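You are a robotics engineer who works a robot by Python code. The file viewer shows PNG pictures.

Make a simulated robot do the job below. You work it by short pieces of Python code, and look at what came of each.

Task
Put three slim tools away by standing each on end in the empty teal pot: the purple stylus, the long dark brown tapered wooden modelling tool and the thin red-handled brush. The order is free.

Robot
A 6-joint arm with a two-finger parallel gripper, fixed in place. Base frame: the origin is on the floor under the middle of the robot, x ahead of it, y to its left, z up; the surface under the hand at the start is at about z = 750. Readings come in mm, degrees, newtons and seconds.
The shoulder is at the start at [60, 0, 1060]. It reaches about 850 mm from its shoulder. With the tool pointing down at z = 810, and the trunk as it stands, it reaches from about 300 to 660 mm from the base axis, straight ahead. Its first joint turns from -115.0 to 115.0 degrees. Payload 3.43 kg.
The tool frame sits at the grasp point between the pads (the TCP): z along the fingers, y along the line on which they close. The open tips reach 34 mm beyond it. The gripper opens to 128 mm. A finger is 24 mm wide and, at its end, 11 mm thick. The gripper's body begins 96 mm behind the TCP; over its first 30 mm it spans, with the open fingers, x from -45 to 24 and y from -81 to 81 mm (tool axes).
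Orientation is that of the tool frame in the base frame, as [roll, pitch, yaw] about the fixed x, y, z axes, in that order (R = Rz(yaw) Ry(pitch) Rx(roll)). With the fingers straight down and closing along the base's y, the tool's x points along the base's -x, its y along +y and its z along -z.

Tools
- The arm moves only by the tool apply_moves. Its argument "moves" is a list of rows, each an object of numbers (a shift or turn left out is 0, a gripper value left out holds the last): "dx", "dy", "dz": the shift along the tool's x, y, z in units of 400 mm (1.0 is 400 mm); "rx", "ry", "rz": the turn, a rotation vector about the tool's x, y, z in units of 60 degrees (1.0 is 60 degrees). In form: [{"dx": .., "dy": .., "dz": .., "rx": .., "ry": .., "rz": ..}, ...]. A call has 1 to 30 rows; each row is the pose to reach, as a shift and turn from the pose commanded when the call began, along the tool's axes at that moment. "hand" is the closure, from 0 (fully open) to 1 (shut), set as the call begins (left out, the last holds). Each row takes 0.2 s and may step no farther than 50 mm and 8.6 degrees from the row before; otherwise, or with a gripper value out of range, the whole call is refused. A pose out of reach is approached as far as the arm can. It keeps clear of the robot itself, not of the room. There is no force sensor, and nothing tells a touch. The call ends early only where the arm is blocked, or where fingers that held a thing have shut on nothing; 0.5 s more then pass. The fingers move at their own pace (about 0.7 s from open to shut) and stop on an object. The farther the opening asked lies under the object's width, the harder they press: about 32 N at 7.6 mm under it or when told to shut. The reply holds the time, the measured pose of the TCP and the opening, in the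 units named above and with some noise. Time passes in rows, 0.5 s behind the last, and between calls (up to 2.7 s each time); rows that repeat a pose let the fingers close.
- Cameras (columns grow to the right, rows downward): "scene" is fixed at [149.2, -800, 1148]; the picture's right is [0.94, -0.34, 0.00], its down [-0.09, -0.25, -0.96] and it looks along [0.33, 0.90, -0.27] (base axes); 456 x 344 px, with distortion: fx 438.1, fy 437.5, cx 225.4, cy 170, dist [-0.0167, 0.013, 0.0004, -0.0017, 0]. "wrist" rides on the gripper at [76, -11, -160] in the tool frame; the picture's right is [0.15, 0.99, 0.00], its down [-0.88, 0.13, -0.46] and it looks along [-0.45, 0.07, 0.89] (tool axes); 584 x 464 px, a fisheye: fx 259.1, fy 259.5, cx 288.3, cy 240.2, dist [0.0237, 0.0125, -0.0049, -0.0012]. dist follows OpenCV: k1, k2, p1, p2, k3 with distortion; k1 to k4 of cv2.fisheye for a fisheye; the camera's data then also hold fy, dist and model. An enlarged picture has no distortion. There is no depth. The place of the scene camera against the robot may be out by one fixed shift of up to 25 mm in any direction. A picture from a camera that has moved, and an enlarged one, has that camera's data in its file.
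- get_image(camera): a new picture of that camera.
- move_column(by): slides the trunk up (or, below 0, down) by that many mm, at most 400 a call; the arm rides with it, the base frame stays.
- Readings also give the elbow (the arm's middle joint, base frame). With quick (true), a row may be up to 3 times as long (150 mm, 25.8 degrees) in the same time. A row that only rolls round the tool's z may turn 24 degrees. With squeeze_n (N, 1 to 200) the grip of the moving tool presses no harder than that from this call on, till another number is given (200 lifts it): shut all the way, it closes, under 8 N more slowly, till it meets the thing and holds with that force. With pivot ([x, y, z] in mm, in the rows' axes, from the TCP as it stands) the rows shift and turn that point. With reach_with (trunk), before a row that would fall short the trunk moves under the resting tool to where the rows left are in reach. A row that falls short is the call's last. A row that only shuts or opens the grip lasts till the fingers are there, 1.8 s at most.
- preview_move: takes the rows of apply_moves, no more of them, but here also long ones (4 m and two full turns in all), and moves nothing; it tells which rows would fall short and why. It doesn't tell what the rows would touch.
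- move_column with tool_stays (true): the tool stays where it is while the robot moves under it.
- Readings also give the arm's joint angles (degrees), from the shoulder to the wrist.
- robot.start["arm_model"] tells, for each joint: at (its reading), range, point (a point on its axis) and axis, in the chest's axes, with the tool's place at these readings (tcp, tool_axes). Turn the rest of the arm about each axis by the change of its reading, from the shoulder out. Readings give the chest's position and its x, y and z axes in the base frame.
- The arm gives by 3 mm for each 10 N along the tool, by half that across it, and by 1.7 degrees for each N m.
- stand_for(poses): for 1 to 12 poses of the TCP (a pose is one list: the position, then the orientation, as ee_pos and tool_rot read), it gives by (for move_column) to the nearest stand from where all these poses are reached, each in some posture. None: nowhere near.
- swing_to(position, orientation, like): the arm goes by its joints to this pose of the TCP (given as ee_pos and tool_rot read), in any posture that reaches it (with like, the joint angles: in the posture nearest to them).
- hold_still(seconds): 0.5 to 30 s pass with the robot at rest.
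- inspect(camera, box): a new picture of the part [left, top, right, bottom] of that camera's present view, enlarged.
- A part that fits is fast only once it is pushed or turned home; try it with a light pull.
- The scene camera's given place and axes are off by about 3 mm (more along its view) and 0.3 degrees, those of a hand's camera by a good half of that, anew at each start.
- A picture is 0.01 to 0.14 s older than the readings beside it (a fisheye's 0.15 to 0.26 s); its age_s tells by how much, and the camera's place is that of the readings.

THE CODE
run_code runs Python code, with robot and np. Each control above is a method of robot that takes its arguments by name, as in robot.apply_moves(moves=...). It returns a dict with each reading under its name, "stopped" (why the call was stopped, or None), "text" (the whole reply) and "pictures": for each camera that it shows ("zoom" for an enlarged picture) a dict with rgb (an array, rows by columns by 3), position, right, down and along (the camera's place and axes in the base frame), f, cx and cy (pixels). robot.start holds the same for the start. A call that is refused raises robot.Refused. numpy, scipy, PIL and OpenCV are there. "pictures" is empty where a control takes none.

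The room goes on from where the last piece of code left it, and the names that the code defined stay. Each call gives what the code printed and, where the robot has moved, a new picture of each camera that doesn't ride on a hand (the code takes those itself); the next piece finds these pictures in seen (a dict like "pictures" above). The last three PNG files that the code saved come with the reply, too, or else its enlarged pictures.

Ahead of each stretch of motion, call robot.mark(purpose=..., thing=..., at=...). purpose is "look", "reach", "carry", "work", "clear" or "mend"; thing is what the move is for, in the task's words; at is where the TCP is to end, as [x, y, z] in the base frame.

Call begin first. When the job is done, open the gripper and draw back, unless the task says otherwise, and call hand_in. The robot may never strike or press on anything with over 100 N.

Request:
begin()

```text
The code runs in /workdir/runs/start0.
t: 0.0
ee_pos: [486.9, 59.4, 1136.4]
tool_rot: [180.0, 0.0, 180.0]
width: 128.0
joint angles: [-7.9, 19.5, 0.0, 65.8, 0.0, 94.7, 7.9]
elbow: [191.4, 19.4, 1327.3]
trunk travel left (down, up): [-740.0, 250.0]
chest position: [0.8, -0.2, 1059.4]
chest axes: [[1.0, -0.0002, 0.0], [0.0002, 1.0, 0.0], [0.0, 0.0, 1.0]]
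at 0 s; pictures: scene
```

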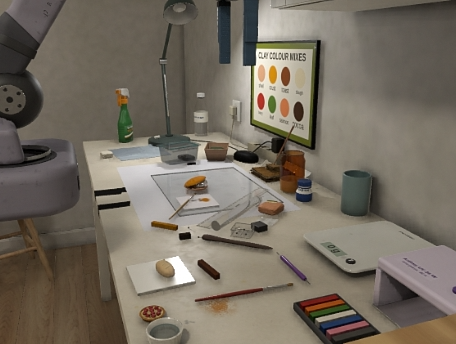

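```python
from PIL import Image
import cv2
print(robot.start.keys())
print(robot.start['arm_model'])
def save(p,name,scale=1):
    im=Image.fromarray(np.asarray(p['rgb']).astype(np.uint8))
    if scale!=1: im=im.resize((int(im.width*scale),int(im.height*scale)),Image.LANCZOS)
    im.save(name)
s0=robot.get_image(camera='scene')['pictures']['scene']
w0=robot.get_image(camera='wrist')['pictures']['wrist']
print({k:v for k,v in s0.items() if k!='rgb'})
print({k:v for k,v in w0.items() if k!='rgb'})
save(s0,'s0.png',3); save(w0,'w0.png',2)
z0=robot.inspect(camera='scene',box=[180,200,330,320])['pictures']['zoom']
print({k:v for k,v in z0.items() if k!='rgb'}, z0['rgb'].shape)
save(z0,'z0.png')
```

```text
dict_keys(['stopped', 'text', 't', 'ee_pos', 'tool_rot', 'width', 'joint angles', 'elbow', 'trunk travel left (down, up)', 'chest position', 'chest axes', 'pictures', 'arm_model'])
{'at': [-7.9, 19.53, 0.0, 65.81, 0.0, 94.66, 7.91], 'range': [[-112.0, 112.0], [-18.0, 155.0], [0.0, 0.0], [2.0, 147.0], [-164.0, 164.0], [-115.0, 115.0], [-172.0, 172.0]], 'point': [[60.0, 0.0, -100.0], [60.0, 0.0, 0.0], [89.5, 4.1, 84.0], [191.0, 18.2, 268.2], [283.9, 31.1, 311.0], [487.3, 59.3, 327.7], [487.3, 59.3, 257.7]], 'axis': [[0.0, 0.0, -1.0], [-0.1374, 0.9905, 0.0], [0.0, 0.0, 0.0], [-0.1374, 0.9905, 0.0], [0.9873, 0.1369, 0.0812], [-0.1374, 0.9905, 0.0], [0.0, -0.0001, -1.0]], 'slides': [False, False, False, False, False, False, False], 'tcp': [487.3, 59.2, 76.7], 'tool_axes': [[-1.0, 0.0002, 0.0], [0.0002, 1.0, -0.0001], [0.0, -0.0001, -1.0]]}
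{'position': array([ 149.2, -800. , 1148. ]), 'right': array([ 0.9392, -0.3433,  0.    ]), 'down': array([-0.0925, -0.253 , -0.963 ]), 'along': array([ 0.3306,  0.9045, -0.2694]), 'f': 438.1, 'cx': 225.4, 'cy': 170.0, 'fy': 437.5, 'dist': array([-0.0167,  0.013 ,  0.0004, -0.0017,  0.    ]), 'model': 'radial', 'age_s': 0.102}
{'position': array([ 411.2,   49.1, 1295.7]), 'right': array([-1.447e-01,  9.895e-01, -8.000e-04]), 'down': array([0.881 , 0.1292, 0.4551]), 'along': array([ 0.4504,  0.0651, -0.8904]), 'f': 259.1, 'cx': 288.3, 'cy': 240.2, 'fy': 259.5, 'dist': array([ 0.0237,  0.0125, -0.0049, -0.0012]), 'model': 'fisheye', 'age_s': 0.208}
{'position': array([ 149.2, -800. , 1148. ]), 'right': array([ 0.9392, -0.3433,  0.    ]), 'down': array([-0.0925, -0.253 , -0.963 ]), 'along': array([ 0.3306,  0.9045, -0.2694]), 'f': 1260.0, 'cx': 142.0, 'cy': -86.5, 'age_s': 0.102} (347, 456, 3)
at 0 s; pictures: s0.png, w0.png, z0.png
```

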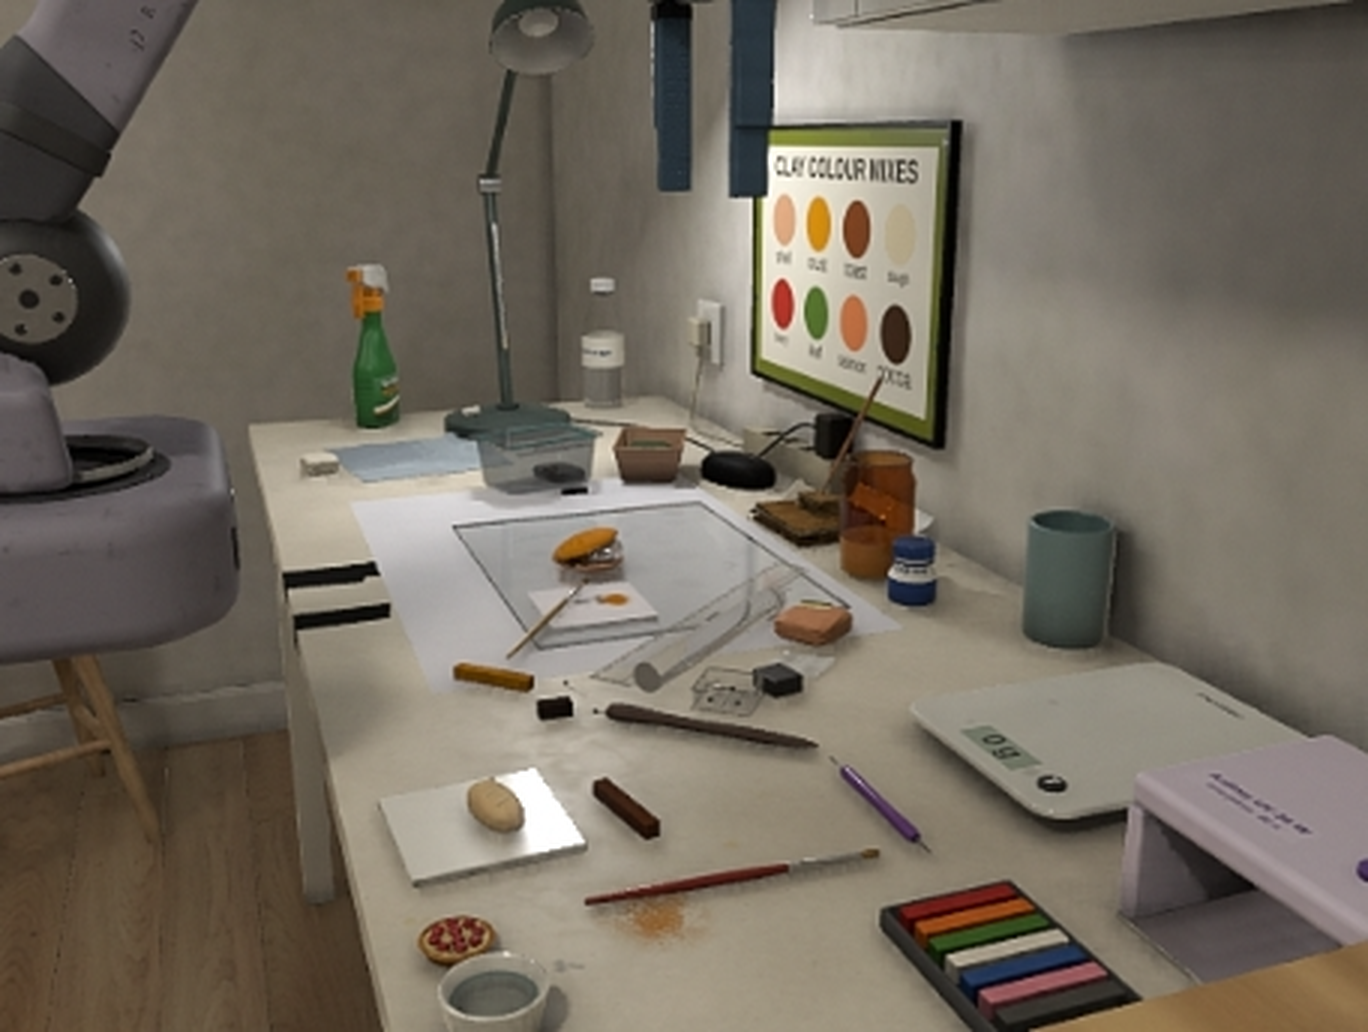

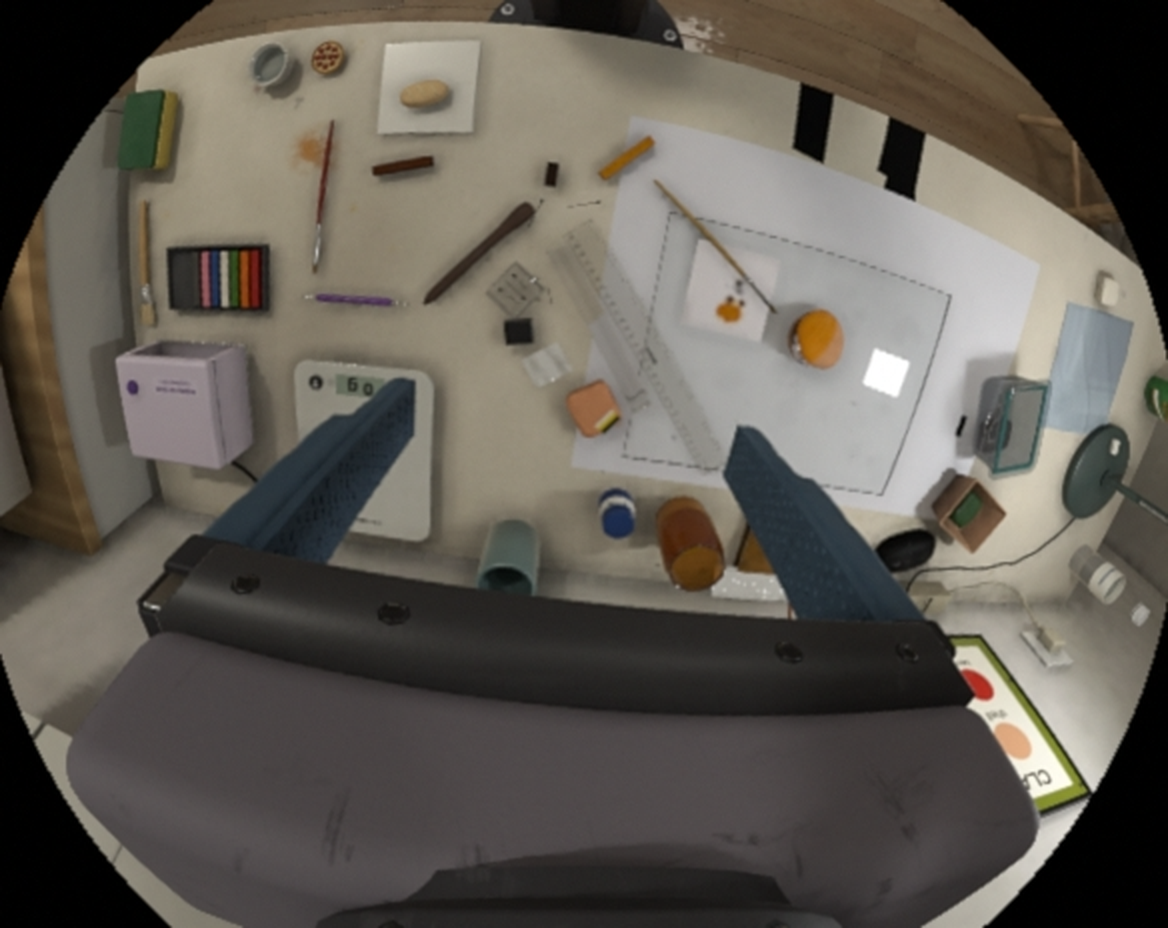

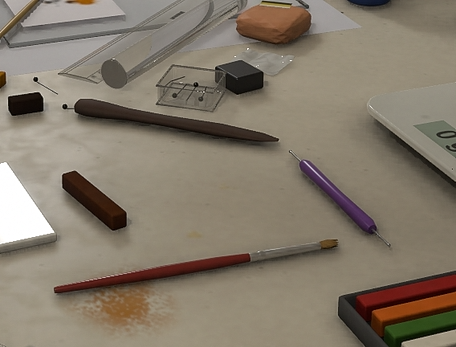

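```python
from scipy.spatial.transform import Rotation as Rot
def ray(p,u,v):
    m=p.get('model')
    if m=='fisheye':
        K=np.array([[p['f'],0,p['cx']],[0,p['fy'],p['cy']],[0,0,1.]])
        xy=cv2.fisheye.undistortPoints(np.array([[[u,v]]],float),K,np.array(p['dist'],float))[0,0]
    elif m=='radial':
        K=np.array([[p['f'],0,p['cx']],[0,p['fy'],p['cy']],[0,0,1.]])
        xy=cv2.undistortPoints(np.array([[[u,v]]],float),K,np.array(p['dist'],float))[0,0]
    else:
        xy=[(u-p['cx'])/p['f'],(v-p['cy'])/p.get('fy',p['f'])]
    d=np.array(p['along'])+xy[0]*np.array(p['right'])+xy[1]*np.array(p['down'])
    return np.array(p['position'],float),d/np.linalg.norm(d)
def onz(p,u,v,z):
    o,d=ray(p,u,v); return o+d*(z-o[2])/d[2]
def proj(p,P):
    P=np.atleast_2d(np.array(P,float))-p['position']
    C=np.stack([P@p['right'],P@p['down'],P@p['along']],1)
    m=p.get('model')
    K=np.array([[p['f'],0,p['cx']],[0,p.get('fy',p['f']),p['cy']],[0,0,1.]])
    if m=='fisheye':
        return cv2.fisheye.projectPoints(C[None],np.zeros(3),np.zeros(3),K,np.array(p['dist'],float))[0][0]
    return cv2.projectPoints(C,np.zeros(3),np.zeros(3),K,np.array(p['dist'],float) if m else np.zeros(5))[0][:,0]
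def tri(*obs):
    A=np.zeros((3,3));b=np.zeros(3);rs=[]
    for p,u,v in obs:
        o,d=ray(p,u,v);M=np.eye(3)-np.outer(d,d);A+=M;b+=M@o;rs.append((o,M))
    X=np.linalg.solve(A,b)
    return X,[round(float(np.linalg.norm(M@(X-o))),1) for o,M in rs]
np.set_printoptions(precision=1,suppress=True)
def zoom(cam,box,name,sc=2):
    z=robot.inspect(camera=cam,box=box)['pictures']['zoom']; save(z,name,sc); print(name,z['rgb'].shape,z['f']); return z
zw1=zoom('wrist',[140,45,290,165],'zw1.png')
zw2=zoom('wrist',[215,235,315,315],'zw2.png')
zs2=zoom('scene',[315,160,395,220],'zs2.png')
```

```text
zw1.png (584, 584, 3) 724.5
zw2.png (584, 584, 3) 1444.6
zs2.png (347, 456, 3) 2477.4
at 0 s; pictures: zw1.png, zw2.png, zs2.png
```

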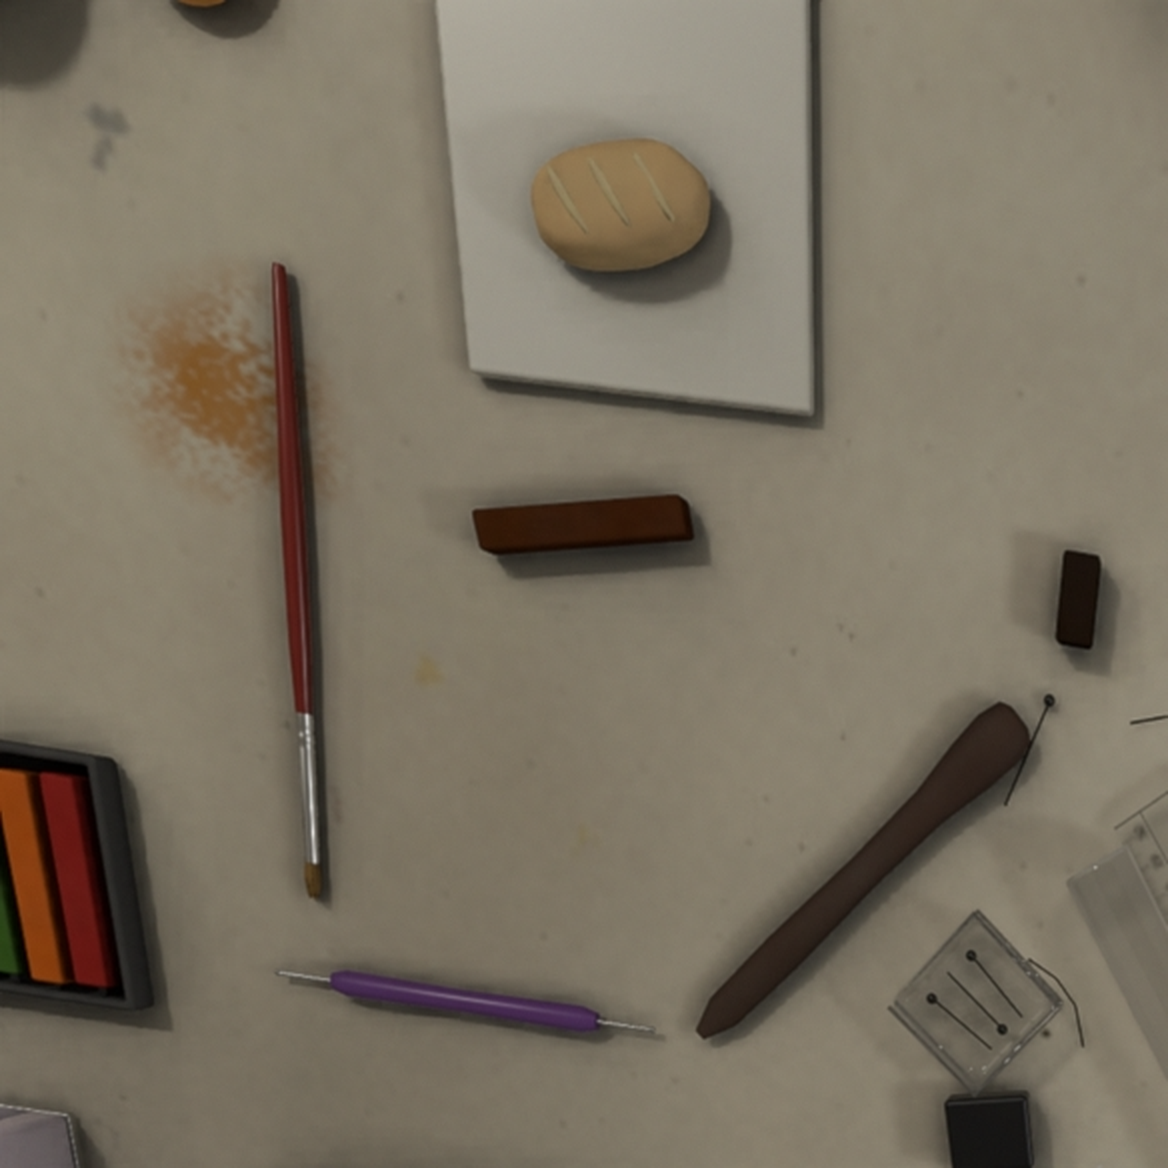

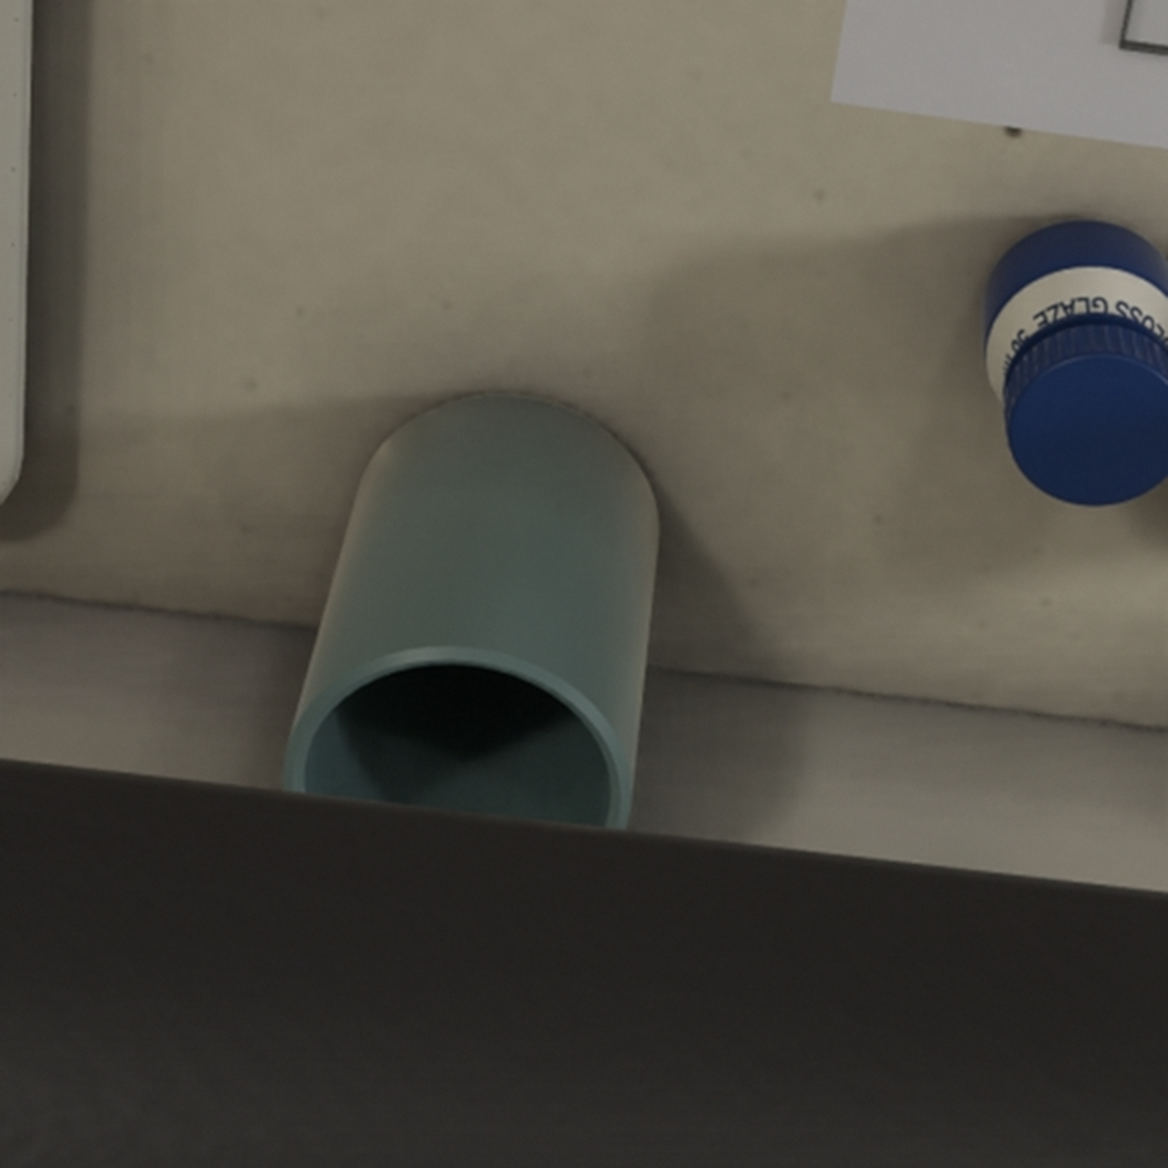

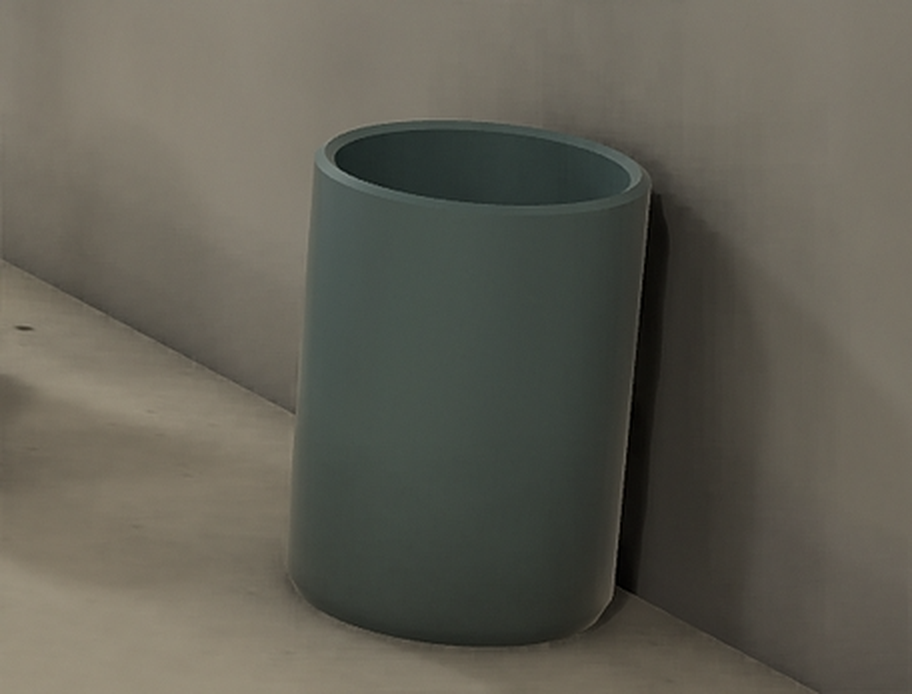

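```python
def h(u,v): return ((u+.5)/2-.5,(v+.5)/2-.5)
pts={
'brush_end':((278,264),(55,290)),
'brush_tip':((314,896),(338,242)),
'brush_ferrule':((304,713),(249.5,257.5)),
'sty_a':((277,973),(390,246)),
'sty_b':((654,1030),(290.5,151.5)),
'sty_a2':((331,981),(375,231)),
'sty_b2':((599,1022),(301,161.5)),
'mod_tip':((702,1032),(279,139.5)),
'mod_end':((1018,713),(75,105)),
'pin':((1049,700),(65,106)),
'spot':((429,671),(195,235)),
}
for k,(a,b) in pts.items():
    X,e=tri((zw1,*h(*a)),(z0,*b))
    print(k,X,e,onz(zw1,*h(*a),753),onz(z0,*b,753))
print('pot')
print(tri((zw2,*h(457,790)),(zs2,*h(483,166))))
print(onz(zw2,*h(510,392),750))
print('wall',onz(zw2,*h(0,592),750),onz(zw2,*h(1160,726),750),onz(zs2,*h(0,259),750),onz(zs2,*h(810,685),750))
zs3=zoom('scene',[190,0,456,200],'zs3.png')
zs4=zoom('scene',[200,0,290,70],'zs4.png')
```

```text
brush_end [ 310.8 -216.4  766.9] [1.4, 1.4] [ 306.8 -223.   753. ] [ 318.  -195.5  753. ]
brush_tip [ 477.  -226.1  767.4] [2.8, 2.8] [ 476.  -232.2  753. ] [ 492.7 -204.1  753. ]
brush_ferrule [ 422.8 -222.8  766.9] [2.2, 2.2] [ 421.  -229.1  753. ] [ 435.2 -201.8  753. ]
sty_a [ 502.9 -241.   767.8] [2.5, 2.5] [ 503.  -247.8  753. ] [ 519.7 -218.9  753. ]
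sty_b [ 502.7 -114.1  768.6] [2.4, 2.4] [ 503.  -117.9  753. ] [520.1 -85.6 753. ]
sty_a2 [ 503.1 -223.3  767.8] [2.8, 2.8] [ 503.  -229.5  753. ] [ 520.2 -200.4  753. ]
sty_b2 [ 502.  -132.1  770. ] [1.8, 1.8] [ 503.1 -137.1  753. ] [ 520.1 -101.7  753. ]
mod_tip [501.4 -97.6 769.9] [3.2, 3.2] [ 501.2 -101.1  753. ] [521.  -65.8 753. ]
mod_end [389.5   1.2 771.5] [1.2, 1.2] [387.6  -0.1 753. ] [402.5  40.1 753. ]
pin [384.5  10.1 767.7] [1.3, 1.3] [382.5   9.4 753. ] [394.9  41.  753. ]
spot [ 405.4 -184.1  763.8] [2.1, 2.1] [ 403.3 -188.   753. ] [ 414.9 -167.   753. ]
pot
(array([777.6,  22.5, 859.4]), [3.9, 3.9])
[751.4  20.1 750. ]
wall [821.7 -90.7 750. ] [820.6 179.5 750. ] [848.  310.8 750. ] [848.2 -13.5 750. ]
zs3.png (347, 456, 3) 745.7
zs4.png (347, 456, 3) 2151.2
at 0 s; pictures: zs3.png, zs4.png
```

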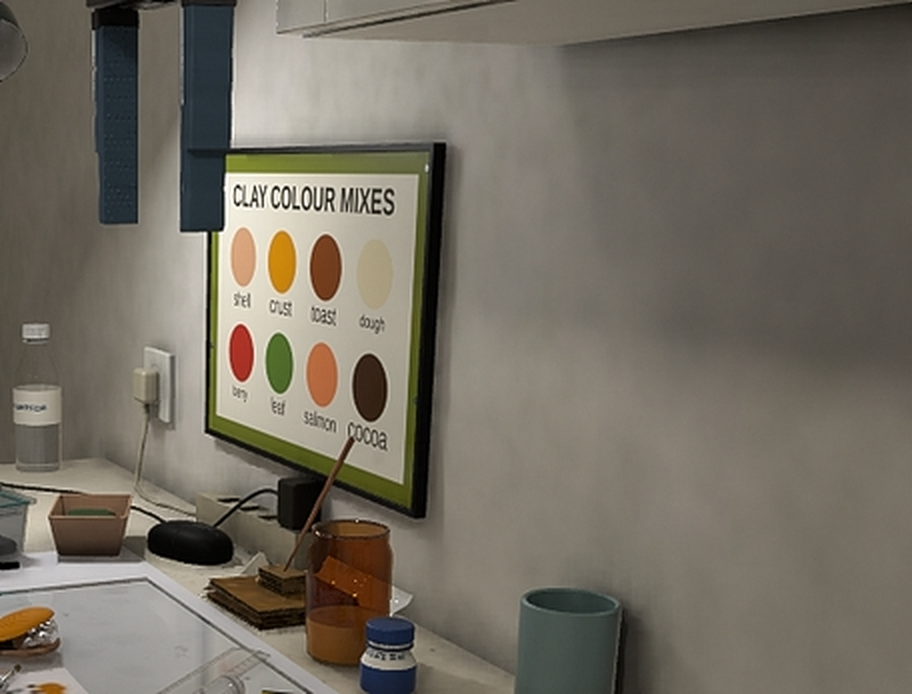

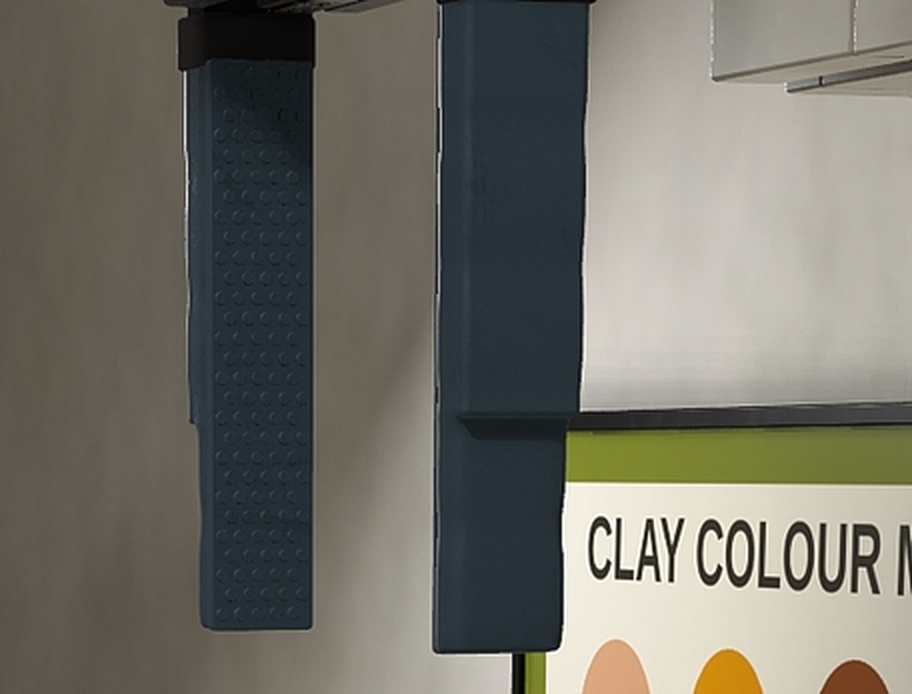

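```python
for P in [[474.9,123.4,1102.4],[498.9,123.4,1102.4],[474.9,134.4,1102.4],[474.9,-15.6,1102.4],[498.9,-15.6,1102.4],[474.9,-4.6,1102.4]]:
    print(P,proj(zs4,P)*2+.5)
def ony(p,u,v,y):
    o,d=ray(p,u,v); return o+d*(y-o[1])/d[1]
def onx(p,u,v,x):
    o,d=ray(p,u,v); return o+d*(x-o[0])/d[0]
print(ony(zs4,*h(312,629),123.4),ony(zs4,*h(210,630),123.4),ony(zs4,*h(560,652),-15.6),ony(zs4,*h(433,652),-4.6))
zw3=zoom('wrist',[170,170,400,260],'zw3.png')
```

```text
[474.9, 123.4, 1102.4] [[211.7 688.1]]
[498.9, 123.4, 1102.4] [[312.8 686.3]]
[474.9, 134.4, 1102.4] [[195.4 685.9]]
[474.9, -15.6, 1102.4] [[451.6 720.4]]
[498.9, -15.6, 1102.4] [[565.6 718.1]]
[474.9, -4.6, 1102.4] [[430.  717.5]]
[ 498.7  123.4 1114.9] [ 474.5  123.4 1114.9] [ 497.4  -15.6 1114.9] [ 475.4   -4.6 1114.8]
zw3.png (584, 584, 3) 602.7
at 0 s; pictures: zw3.png
```

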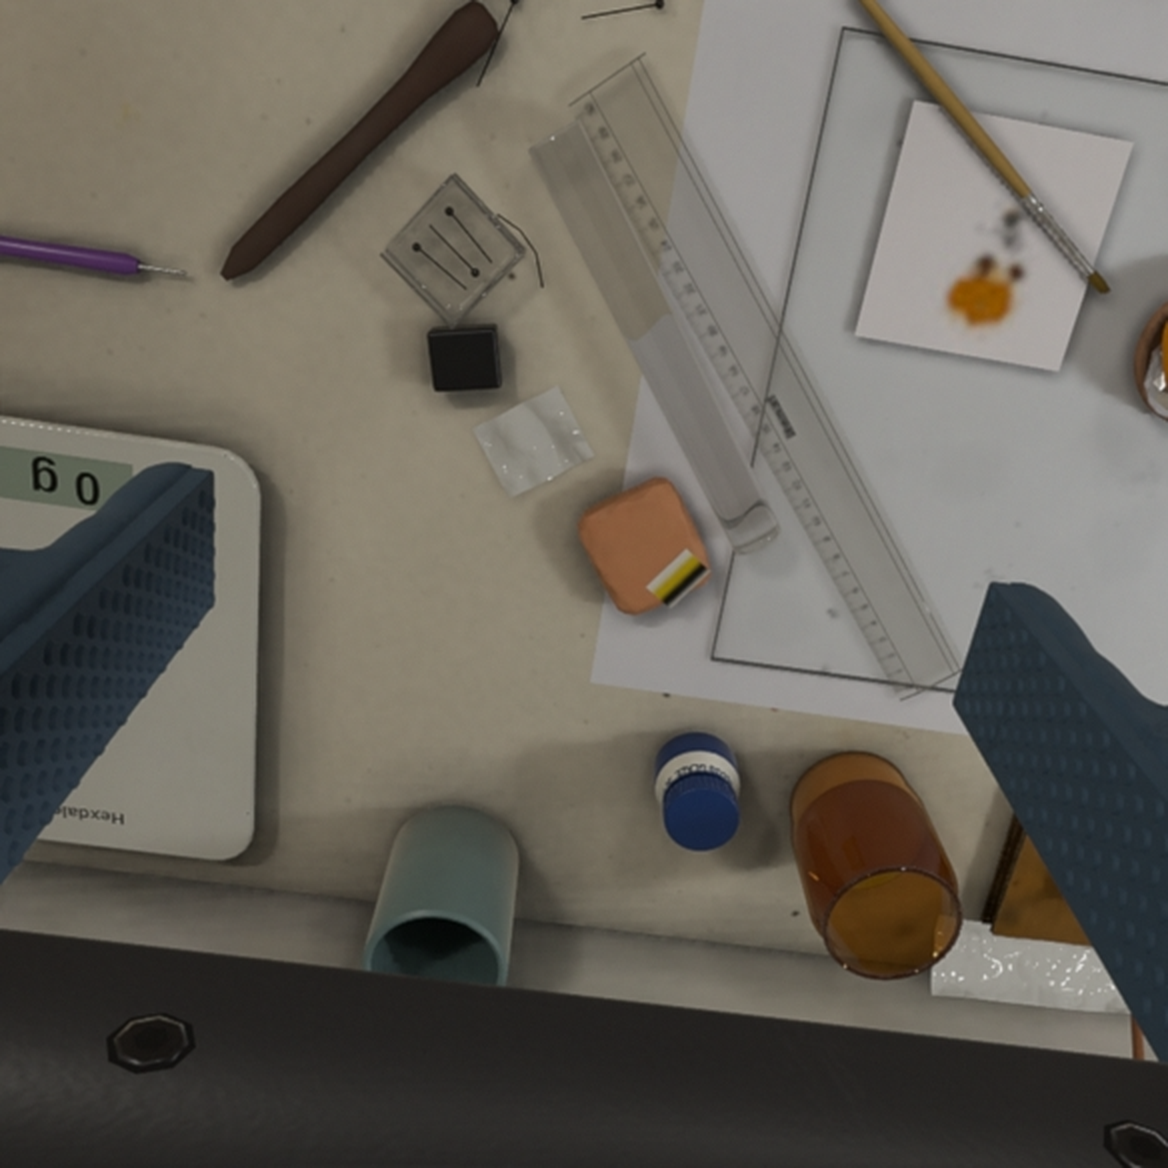

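```python
from scipy.optimize import least_squares
def adj(p,dp,rv):
    q=dict(p);R=Rot.from_rotvec(np.radians(rv)).as_matrix()
    q['position']=np.array(p['position'])+dp
    for k in('right','down','along'):q[k]=R@np.array(p[k])
    return q
hs={'brush_end':2.5,'brush_tip':3,'brush_ferrule':3.5,'sty_a':4,'sty_b':4,'sty_a2':4,'sty_b2':4,'mod_tip':4.5,'pin':2,'spot':0}
fs=[([498.9,123.4,1102.4],(312,629)),([474.9,123.4,1102.4],(210,630)),([474.9,-4.6,1102.4],(433,652))]
fw=[([474.9,123.4,1102.4],(991,583)),([498.9,123.4,1102.4],(953,703)),([474.9,-4.6,1102.4],(213,470)),([498.9,-4.6,1102.4],(214,603))]
for P,uv in fw: print(proj(zw3,P)*2+.5,uv)
def res(x):
    r=[]
    ds,rs,dw,rw,zt=x[:3],x[3:6],x[6:9],x[9:12],x[12]
    for k,hh in hs.items():
        a,b=pts[k]
        X=onz(adj(zw1,dw,rw),*h(*a),zt+hh)
        r+=list((proj(adj(z0,ds,rs),X)[0]-b)/1.2)
    for P,uv in fs: r+=list((proj(adj(zs4,ds,rs),P)[0]-h(*uv))/2)
    for P,uv in fw: r+=list((proj(adj(zw3,dw,rw),P)[0]-h(*uv))/3)
    X,e=tri((adj(zw2,dw,rw),*h(457,790)),(adj(zs2,ds,rs),*h(483,166)))
    wa=[onz(adj(zw2,dw,rw),*h(0,592),zt),onz(adj(zw2,dw,rw),*h(1160,726),zt),onz(adj(zs2,ds,rs),*h(0,259),zt),onz(adj(zs2,ds,rs),*h(810,685),zt)]
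    xs=np.array([w[0] for w in wa]); r+=list((xs-xs.mean())/1.5)
    r+=list(ds/15)+list(rs/.3)+list(dw/1.7)+list(rw/.2)+[(zt-750)/3]
    return np.array(r)
sol=least_squares(res,np.r_[np.zeros(12),750]);x=sol.x
print(np.round(x,2).tolist(),sol.fun)
DS,RS,DW,RW=x[:3],x[3:6],x[6:9],x[9:12]
S=lambda p:adj(p,DS,RS)
W0=lambda p:adj(p,DW,RW)
for k,(a,b) in pts.items(): print(k,*tri((W0(zw1),*h(*a)),(S(z0),*b)))
# pot
rim_s=[(315,160),(430,120),(651,180),(530,215),(400,202),(560,133),(620,205),(340,132)]
rim_w=[(285,770),(450,646),(630,800),(340,680),(560,680),(610,730)]
base_s=[(470,646),(350,626),(560,638)]
base_w=[(500,392),(420,412),(600,425)]
def rp(q):
    cx,cy,zr,r=q;o=[]
    for uv in rim_s:o.append((np.hypot(*(onz(S(zs2),*h(*uv),zr)[:2]-[cx,cy]))-r)/2)
    for uv in rim_w:o.append(np.hypot(*(onz(W0(zw2),*h(*uv),zr)[:2]-[cx,cy]))-r)
    for uv in base_s:o.append((np.hypot(*(onz(S(zs2),*h(*uv),x[12]+1)[:2]-[cx,cy]))-r)/2)
    for uv in base_w:o.append(np.hypot(*(onz(W0(zw2),*h(*uv),x[12]+1)[:2]-[cx,cy]))-r)
    return o
sp=least_squares(rp,[780,20,850,35]);print(sp.x,sp.fun)
print('inner',[np.hypot(*(onz(W0(zw2),*h(*uv),sp.x[2])[:2]-sp.x[:2])) for uv in [(304,775),(455,663),(610,795)]])
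print('wall',onz(W0(zw2),*h(0,592),x[12]),onz(S(zs2),*h(810,685),x[12]))
c1=onx(S(zs3),*h(560,45),821);c2=onx(S(zs3),*h(905,4),821);print(c1,c2, onz(S(zs3),*h(278,35),c1[2]),onz(S(zs3),*h(500,2),c1[2]),onz(S(zs3),*h(303,37),c1[2]))
```

```text
[[981.1 583.3]] (991, 583)
[[942.9 707.5]] (953, 703)
[[223.3 476.7]] (213, 470)
[[222.9 611.5]] (214, 603)
[-3.62, -4.91, -10.45, -0.09, 0.08, -0.1, 1.53, 0.17, -2.43, 0.02, -0.08, -0.04, 750.98] [ 0.1  1.  -0.6  0.6 -0.1 -1.   0.7 -0.4 -0.  -0.5 -0.2 -0.5  2.2  1.4
 -1.8  0.6  0.  -0.3 -0.5 -0.8  0.2 -0.1  0.5 -0.  -0.5  0.1 -0.7 -0.8
 -0.9  0.2  0.8  0.   0.7  0.7  0.2 -0.3 -0.1  0.2 -0.2 -0.3 -0.7 -0.3
  0.3 -0.3  0.9  0.1 -1.4  0.1 -0.4 -0.2  0.3]
brush_end [ 309.5 -220.7  754. ] [0.1, 0.1]
brush_tip [ 477.9 -230.   754.3] [0.2, 0.2]
brush_ferrule [ 423.  -226.9  753.9] [0.0, 0.0]
sty_a [ 504.1 -245.   754.8] [0.3, 0.3]
sty_b [ 504.5 -116.3  754.6] [0.0, 0.0]
sty_a2 [ 504.4 -227.   754.7] [0.0, 0.0]
sty_b2 [ 503.6 -134.6  756.2] [0.7, 0.7]
mod_tip [503.2 -99.6 755.8] [0.7, 0.7]
mod_end [389.9   0.9 756.6] [0.2, 0.2]
pin [384.8  10.  752.7] [0.0, 0.0]
spot [ 405.5 -187.7  750.4] [0.1, 0.1]
[784.7  23.5 846.   34.1] [ 0.2  0.9 -0.4  0.6  0.9  0.4  0.1  0.6 -0.4  0.7 -0.4 -0.2  0.2 -0.2
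  0.3  0.8 -0.3 -0.4 -0.2 -1.1]
inner [np.float64(29.897566671003105), np.float64(30.825887537118348), np.float64(29.77172531257264)]
wall [821.7 -89.8 751. ] [821.6 -46.9 751. ]
[ 821.   135.3 1220.3] [ 821.  -161.3 1219.8] [ 597.3  127.6 1220.3] [ 617.7  -93.4 1220.3] [ 619.7  136.1 1220.3]
at 0 s; pictures: none, as the robot has not moved
```

```python
zs5=zoom('scene',[195,212,280,272],'zs5.png')
zw5=zoom('wrist',[200,90,280,165],'zw5.png')
zs6=zoom('scene',[235,245,320,305],'zs6.png')
def meas(n=6):
    rs=[robot.get_image(camera='scene') for _ in range(n)]
    if 'ee_pos' not in rs[0]: print(rs[0].keys()); return None
    P=np.array([r['ee_pos'] for r in rs]);R=Rot.from_euler('xyz',[r['tool_rot'] for r in rs],degrees=True).mean()
    return P.mean(0),R,P.std(0)
m=meas();print(m[0],m[1].as_euler('xyz',degrees=True),m[2]) if m else None
print(robot.get_image(camera='scene')['text'])
```

```text
zs5.png (347, 456, 3) 2348.4
zw5.png (584, 584, 3) 1554.1
zs6.png (347, 456, 3) 2339.3
dict_keys(['stopped', 'text', 'taken', 'pictures'])
taken
at 0 s; pictures: zs5.png, zw5.png, zs6.png
```

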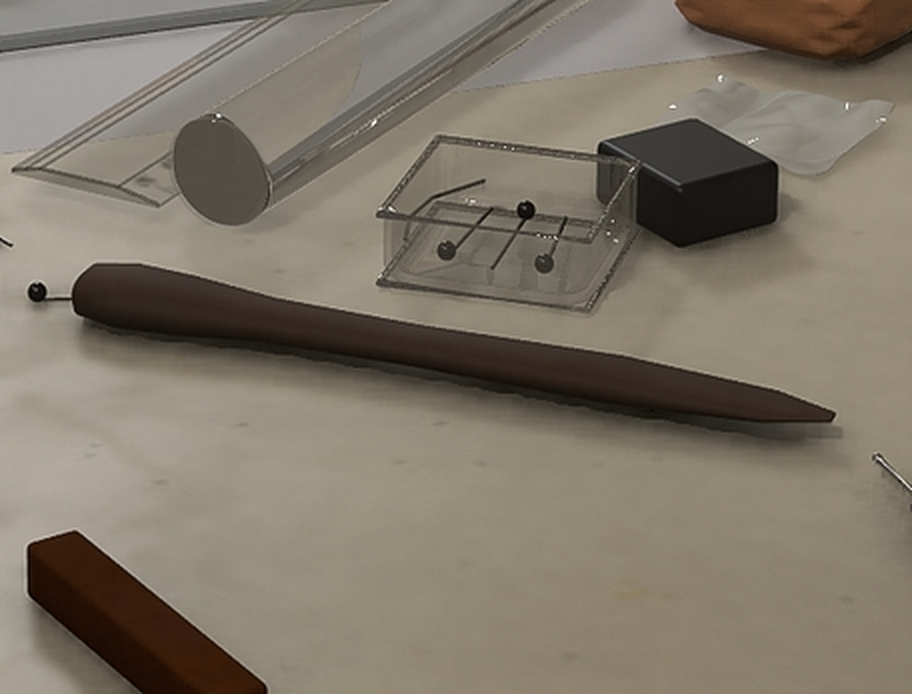

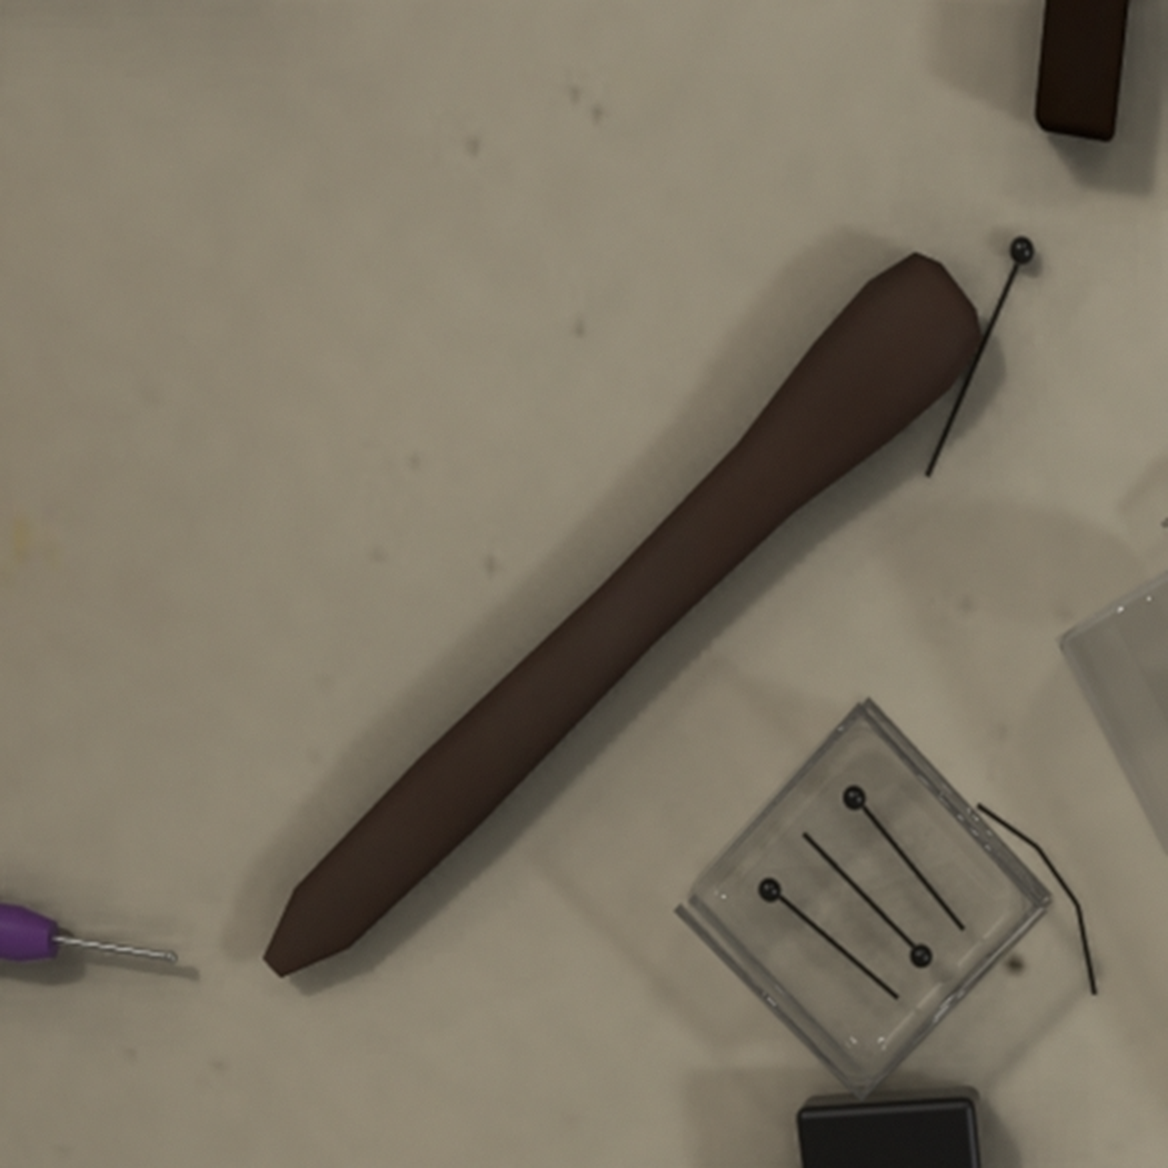

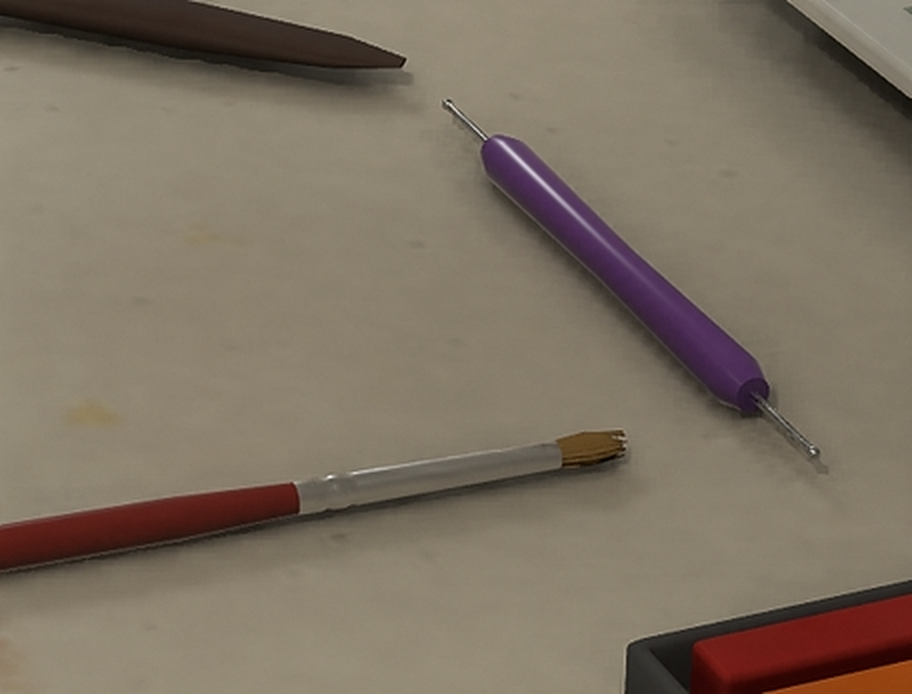

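```python
from scipy.spatial.transform import Slerp
from scipy.ndimage import gaussian_filter1d
cmdP=np.array([487.4,59.3,1136.2]); cmdR=Rot.from_euler('xyz',[180,0,180],degrees=True)
def Rxz(xa,za):
    xa=np.array(xa,float);xa/=np.linalg.norm(xa);za=np.array(za,float);za=za-xa*(za@xa);za/=np.linalg.norm(za)
    return Rot.from_matrix(np.stack([xa,np.cross(za,xa),za],1))
def rows_of(poses):
    out=[]
    for P,R in poses:
        d=cmdR.inv().apply(np.array(P)-cmdP)/400; r=np.degrees((cmdR.inv()*R).as_rotvec())/60
        out.append(dict(dx=float(d[0]),dy=float(d[1]),dz=float(d[2]),rx=float(r[0]),ry=float(r[1]),rz=float(r[2])))
    return out
def path(wps,blend=0.9,ease=2.0):
    # wps: (P,R,mm per row); corners rounded, ends eased
    Ps=[cmdP]+[np.array(w[0],float) for w in wps];Rs=[cmdR]+[w[1] for w in wps];T=[0]
    for i,w in enumerate(wps):
        T.append(T[-1]+max(np.linalg.norm(Ps[i+1]-Ps[i])/w[2],np.degrees((Rs[i].inv()*Rs[i+1]).magnitude())/7.8,.3))
    pad=ease*blend;dt=.02
    t=np.arange(-pad-4*blend,T[-1]+pad+4*blend,dt);tc=np.clip(t,0,T[-1])
    Pd=np.stack([np.interp(tc,T,np.array(Ps)[:,k]) for k in range(3)],1)
    rv=(cmdR.inv()*Slerp(T,Rot.concatenate(Rs))(tc)).as_rotvec()
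    Pd=gaussian_filter1d(Pd,blend/dt,axis=0,mode='nearest');rv=gaussian_filter1d(rv,blend/dt,axis=0,mode='nearest')
    t0=-pad*.6;n=int(np.ceil(T[-1]+pad*.8-t0));ts=np.linspace(t0,T[-1]+pad*.8,n+1)[1:]
    o=[]
    for s in ts[:-1]:
        i=int(round((s-t[0])/dt));o.append((Pd[i],cmdR*Rot.from_rotvec(rv[i])))
    o.append((Ps[-1],Rs[-1]));return o
def go(poses,width=None,**kw):
    global cmdP,cmdR,last
    if width is not None: kw['hand']=float(np.clip(1-width/128,0,1))
    last=robot.apply_moves(moves=rows_of(poses),**kw)
    P=np.array(last['ee_pos']);R=Rot.from_euler('xyz',last['tool_rot'],degrees=True)
    if last['stopped']: cmdP,cmdR=P,R
    else: cmdP,cmdR=np.array(poses[-1][0],float),poses[-1][1]
    print(len(poses),'rows;',last['text']);print('err',P-poses[-1][0],np.degrees((R*poses[-1][1].inv()).as_rotvec()))
    return last
mA=onz(W0(zw5),*h(958,286),755);mB=onz(W0(zw5),*h(272,967),755)
print(mA,mB,np.linalg.norm(mA-mB))
md=(mA-mB)/np.linalg.norm(mA-mB)
for a,b in [((428,754),(484,818)),((611,577),(657,630)),((868,283),(955,385))]:
    A=onz(W0(zw5),*h(*a),755);B=onz(W0(zw5),*h(*b),755);print('w',np.linalg.norm(A-B),'from broad end',(mA-(A+B)/2)@md)
print('box',np.cross(md,onz(W0(zw5),*h(678,910),760)-mA))
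Rm=Rxz(md,[0,0,-1]);Gm=mA-md*112
Rp=Rxz([-.17,-.25,-1],[1,0,0])
print(robot.preview_move(moves=rows_of([(Gm+[0,0,80],Rm),(Gm+[0,0,30],Rm),(Gm+[0,0,100],Rm),([755,20,990],Rp),([755,40,870],Rp)]))['text'])
```

```text
[391.    1.3 755. ] [ 503.6 -100.3  755. ] 151.68619412756914
w 12.31109803800965 from broad end 108.4241505532211
w 9.909866687518068 from broad end 67.81172733488623
w 18.29863137251806 from broad end 9.606307574953844
box [  3.4   3.7 -36.4]
would fall short: row 4, 5 (row 4: joint 4 at its end (1 is at the shoulder); short by 17.0 mm and 6.0 degrees; another posture of the arm reaches the last pose; with reach_with the robot looks for a place from which the rows are in reach)
at 0 s; pictures: scene
```

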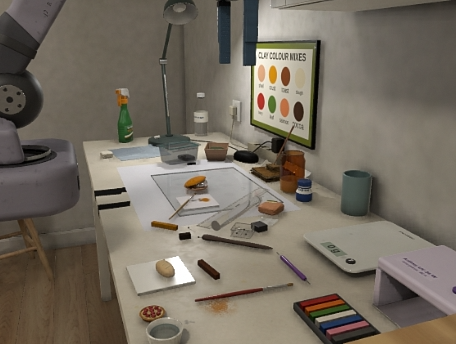

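```python
AM=robot.start['arm_model'];q0=np.array(AM['at']);chest=np.array([0.,0,1059.7])
act=[0,1,3,4,5,6]
def fk(q,full=False):
    R=Rot.identity();t=np.zeros(3);js=[]
    for i in act:
        a=np.array(AM['axis'][i]);a/=np.linalg.norm(a);p=np.array(AM['point'][i])
        js.append(R.apply(p)+t+chest)
        Ri=Rot.from_rotvec(a*np.radians(q[i]-q0[i]));t=R.apply(p-Ri.apply(p))+t;R=R*Ri
    P=R.apply(AM['tcp'])+t+chest;RR=R*Rot.from_matrix(np.array(AM['tool_axes']).T)
    return (P,RR,js) if full else (P,RR)
def ik(P,R,qs):
    qs=np.array(qs,float)
    def f(v):
        q=qs.copy();q[act]=v;p,r=fk(q)
        return np.r_[p-P,300*(r*R.inv()).as_rotvec(),1e-3*(v-qs[act])]
    s=least_squares(f,qs[act]);q=qs.copy();q[act]=s.x
    if np.linalg.norm(s.fun[:6])>.5:print('ik miss',s.fun[:6])
    return q
qg=ik(Gm+[0,0,30],Rm,q0);print(qg)
ql=ik(Gm+[0,0,100],Rm,qg);print(ql)
qa=ik(np.array([755,20,990.]),Rp,[0,50,0,70,0,-40,0]);print(qa)
qb=ik(np.array([755,40,870.]),Rp,qa);print(qb)
ps=[(Gm+[0,0,80],Rm),(Gm+[0,0,30],Rm),(Gm+[0,0,100],Rm)]+[fk(ql+(qa-ql)*s) for s in np.linspace(0,1,15)[1:]]+[([755,40,870],Rp)]
for P,R in ps: print(np.array(P),R.as_euler('xyz',degrees=True),'end',P+R.apply([112,0,30]),'cam',P+R.apply([76,-11,-160]))
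print(robot.preview_move(moves=rows_of(ps))['text'])
```

```text
[ 10.1  40.2   0.  104.8   0.   35.   32. ]
[ 10.1  30.9   0.  104.3   0.   44.7  32. ]
[ -3.8  44.7   0.   97.2   8.9 -43.1 -19.7]
[ -6.4  63.    0.   89.8  10.6 -54.1 -19.1]
[474.1 -73.7 835. ] [180.    0.  137.9] end [391.    1.3 805. ] cam [410.4 -31.  995. ]
[474.1 -73.7 785. ] [180.    0.  137.9] end [391.    1.3 755. ] cam [410.4 -31.  945. ]
[474.1 -73.7 855. ] [180.    0.  137.9] end [391.    1.3 825. ] cam [ 410.4  -31.  1015. ]
[503.1 -69.2 851.2] [176.9   4.9 142. ] end [418.2  -0.8 811.8] cam [ 420.6  -29.8 1003.3]
[531.7 -64.2 849.8] [174.3  10.2 145.8] end [446.5  -2.7 800.7] cam [431.7 -28.6 992.1]
[559.5 -58.7 851. ] [172.4  15.7 149.4] end [475.7  -4.4 792. ] cam [443.6 -27.3 981.6]
[586.4 -52.7 854.5] [171.   21.5 152.8] end [505.6  -5.8 785.9] cam [456.2 -25.9 972.1]
[612.1 -46.3 860.4] [170.3  27.5 156.1] end [535.8  -7.  782.4] cam [469.4 -24.4 963.5]
[636.3 -39.6 868.4] [170.3  33.6 159.5] end [566.1  -7.9 781.8] cam [483.  -22.6 956.1]
[658.9 -32.5 878.4] [171.   39.8 163.1] end [596.   -8.5 784. ] cam [496.9 -20.7 950. ]
[679.6 -25.3 890.4] [172.7  45.9 167.1] end [625.3  -9.  789.2] cam [510.9 -18.7 945.1]
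[698.1 -17.8 904. ] [175.6  52.  171.8] end [653.6  -9.2 797.3] cam [524.7 -16.4 941.7]
[714.5 -10.3 919.1] [-179.7   57.9  177.9] end [680.5  -9.2 808.3] cam [538.3 -14.  939.7]
[728.5  -2.7 935.5] [-172.5   63.4 -174. ] end [705.5  -9.  822. ] cam [551.2 -11.4 939.1]
[739.9   4.9 952.9] [-161.4   68.2 -162.4] end [728.4  -8.8 838.4] cam [563.5  -8.6 939.8]
[748.8  12.5 971.2] [-144.8   71.8 -145.7] end [748.8  -8.4 857.1] cam [574.7  -5.6 941.9]
[755.  20. 990.] [-123.1   73.2 -124.2] end [766.4  -8.  878.1] cam [584.8  -2.5 945.2]
[755  40 870] [-123.1   73.2 -124.2] end [766.4  12.  758.1] cam [584.8  17.5 825.2]
every row is in reach
at 0 s; pictures: scene
```

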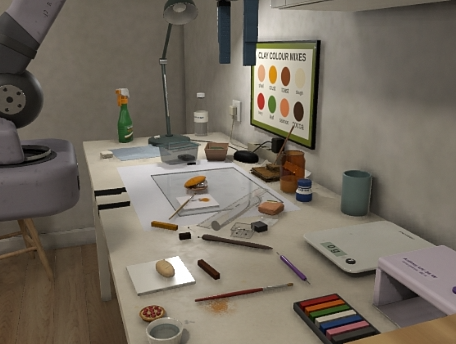

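```python
Gm=mA-md*113
robot.mark(purpose='reach',thing='long dark brown tapered wooden modelling tool',at=[float(Gm[0]),float(Gm[1]),785.5])
ps=path([([Gm[0],Gm[1],890],Rm,42),([Gm[0],Gm[1],820],Rm,28)])
go(ps,width=32)
w1=robot.get_image(camera='wrist')['pictures']['wrist'];save(w1,'w1.png',2)
zw6=zoom('wrist',[215,110,365,260],'zw6.png')
zs7=zoom('scene',[205,195,290,262],'zs7.png')
```

```text
12 rows; t: 2.9
ee_pos: [475.4, -74.2, 818.9]
tool_rot: [179.8, -0.1, 137.9]
width: 32.3
joint angles: [10.3, 35.6, 0.0, 104.6, 0.3, 39.9, 31.6]
elbow: [259.7, -34.0, 1281.9]
joints allow a turn about the tool's z of: [140.0, -200.0]
trunk travel left (down, up): [-740.0, 250.0]
chest position: [0.8, -0.2, 1059.4]
chest axes: [[1.0, 0.0, 0.0], [0.0, 1.0, 0.0], [0.0, 0.0, 1.0]]
err [ 0.5  0.2 -1.1] [ 0.2 -0.1 -0. ]
zw6.png (584, 584, 3) 903.7
zs7.png (347, 456, 3) 2258.7
at 3 s; pictures: scene, w1.png, zw6.png, zs7.png
```

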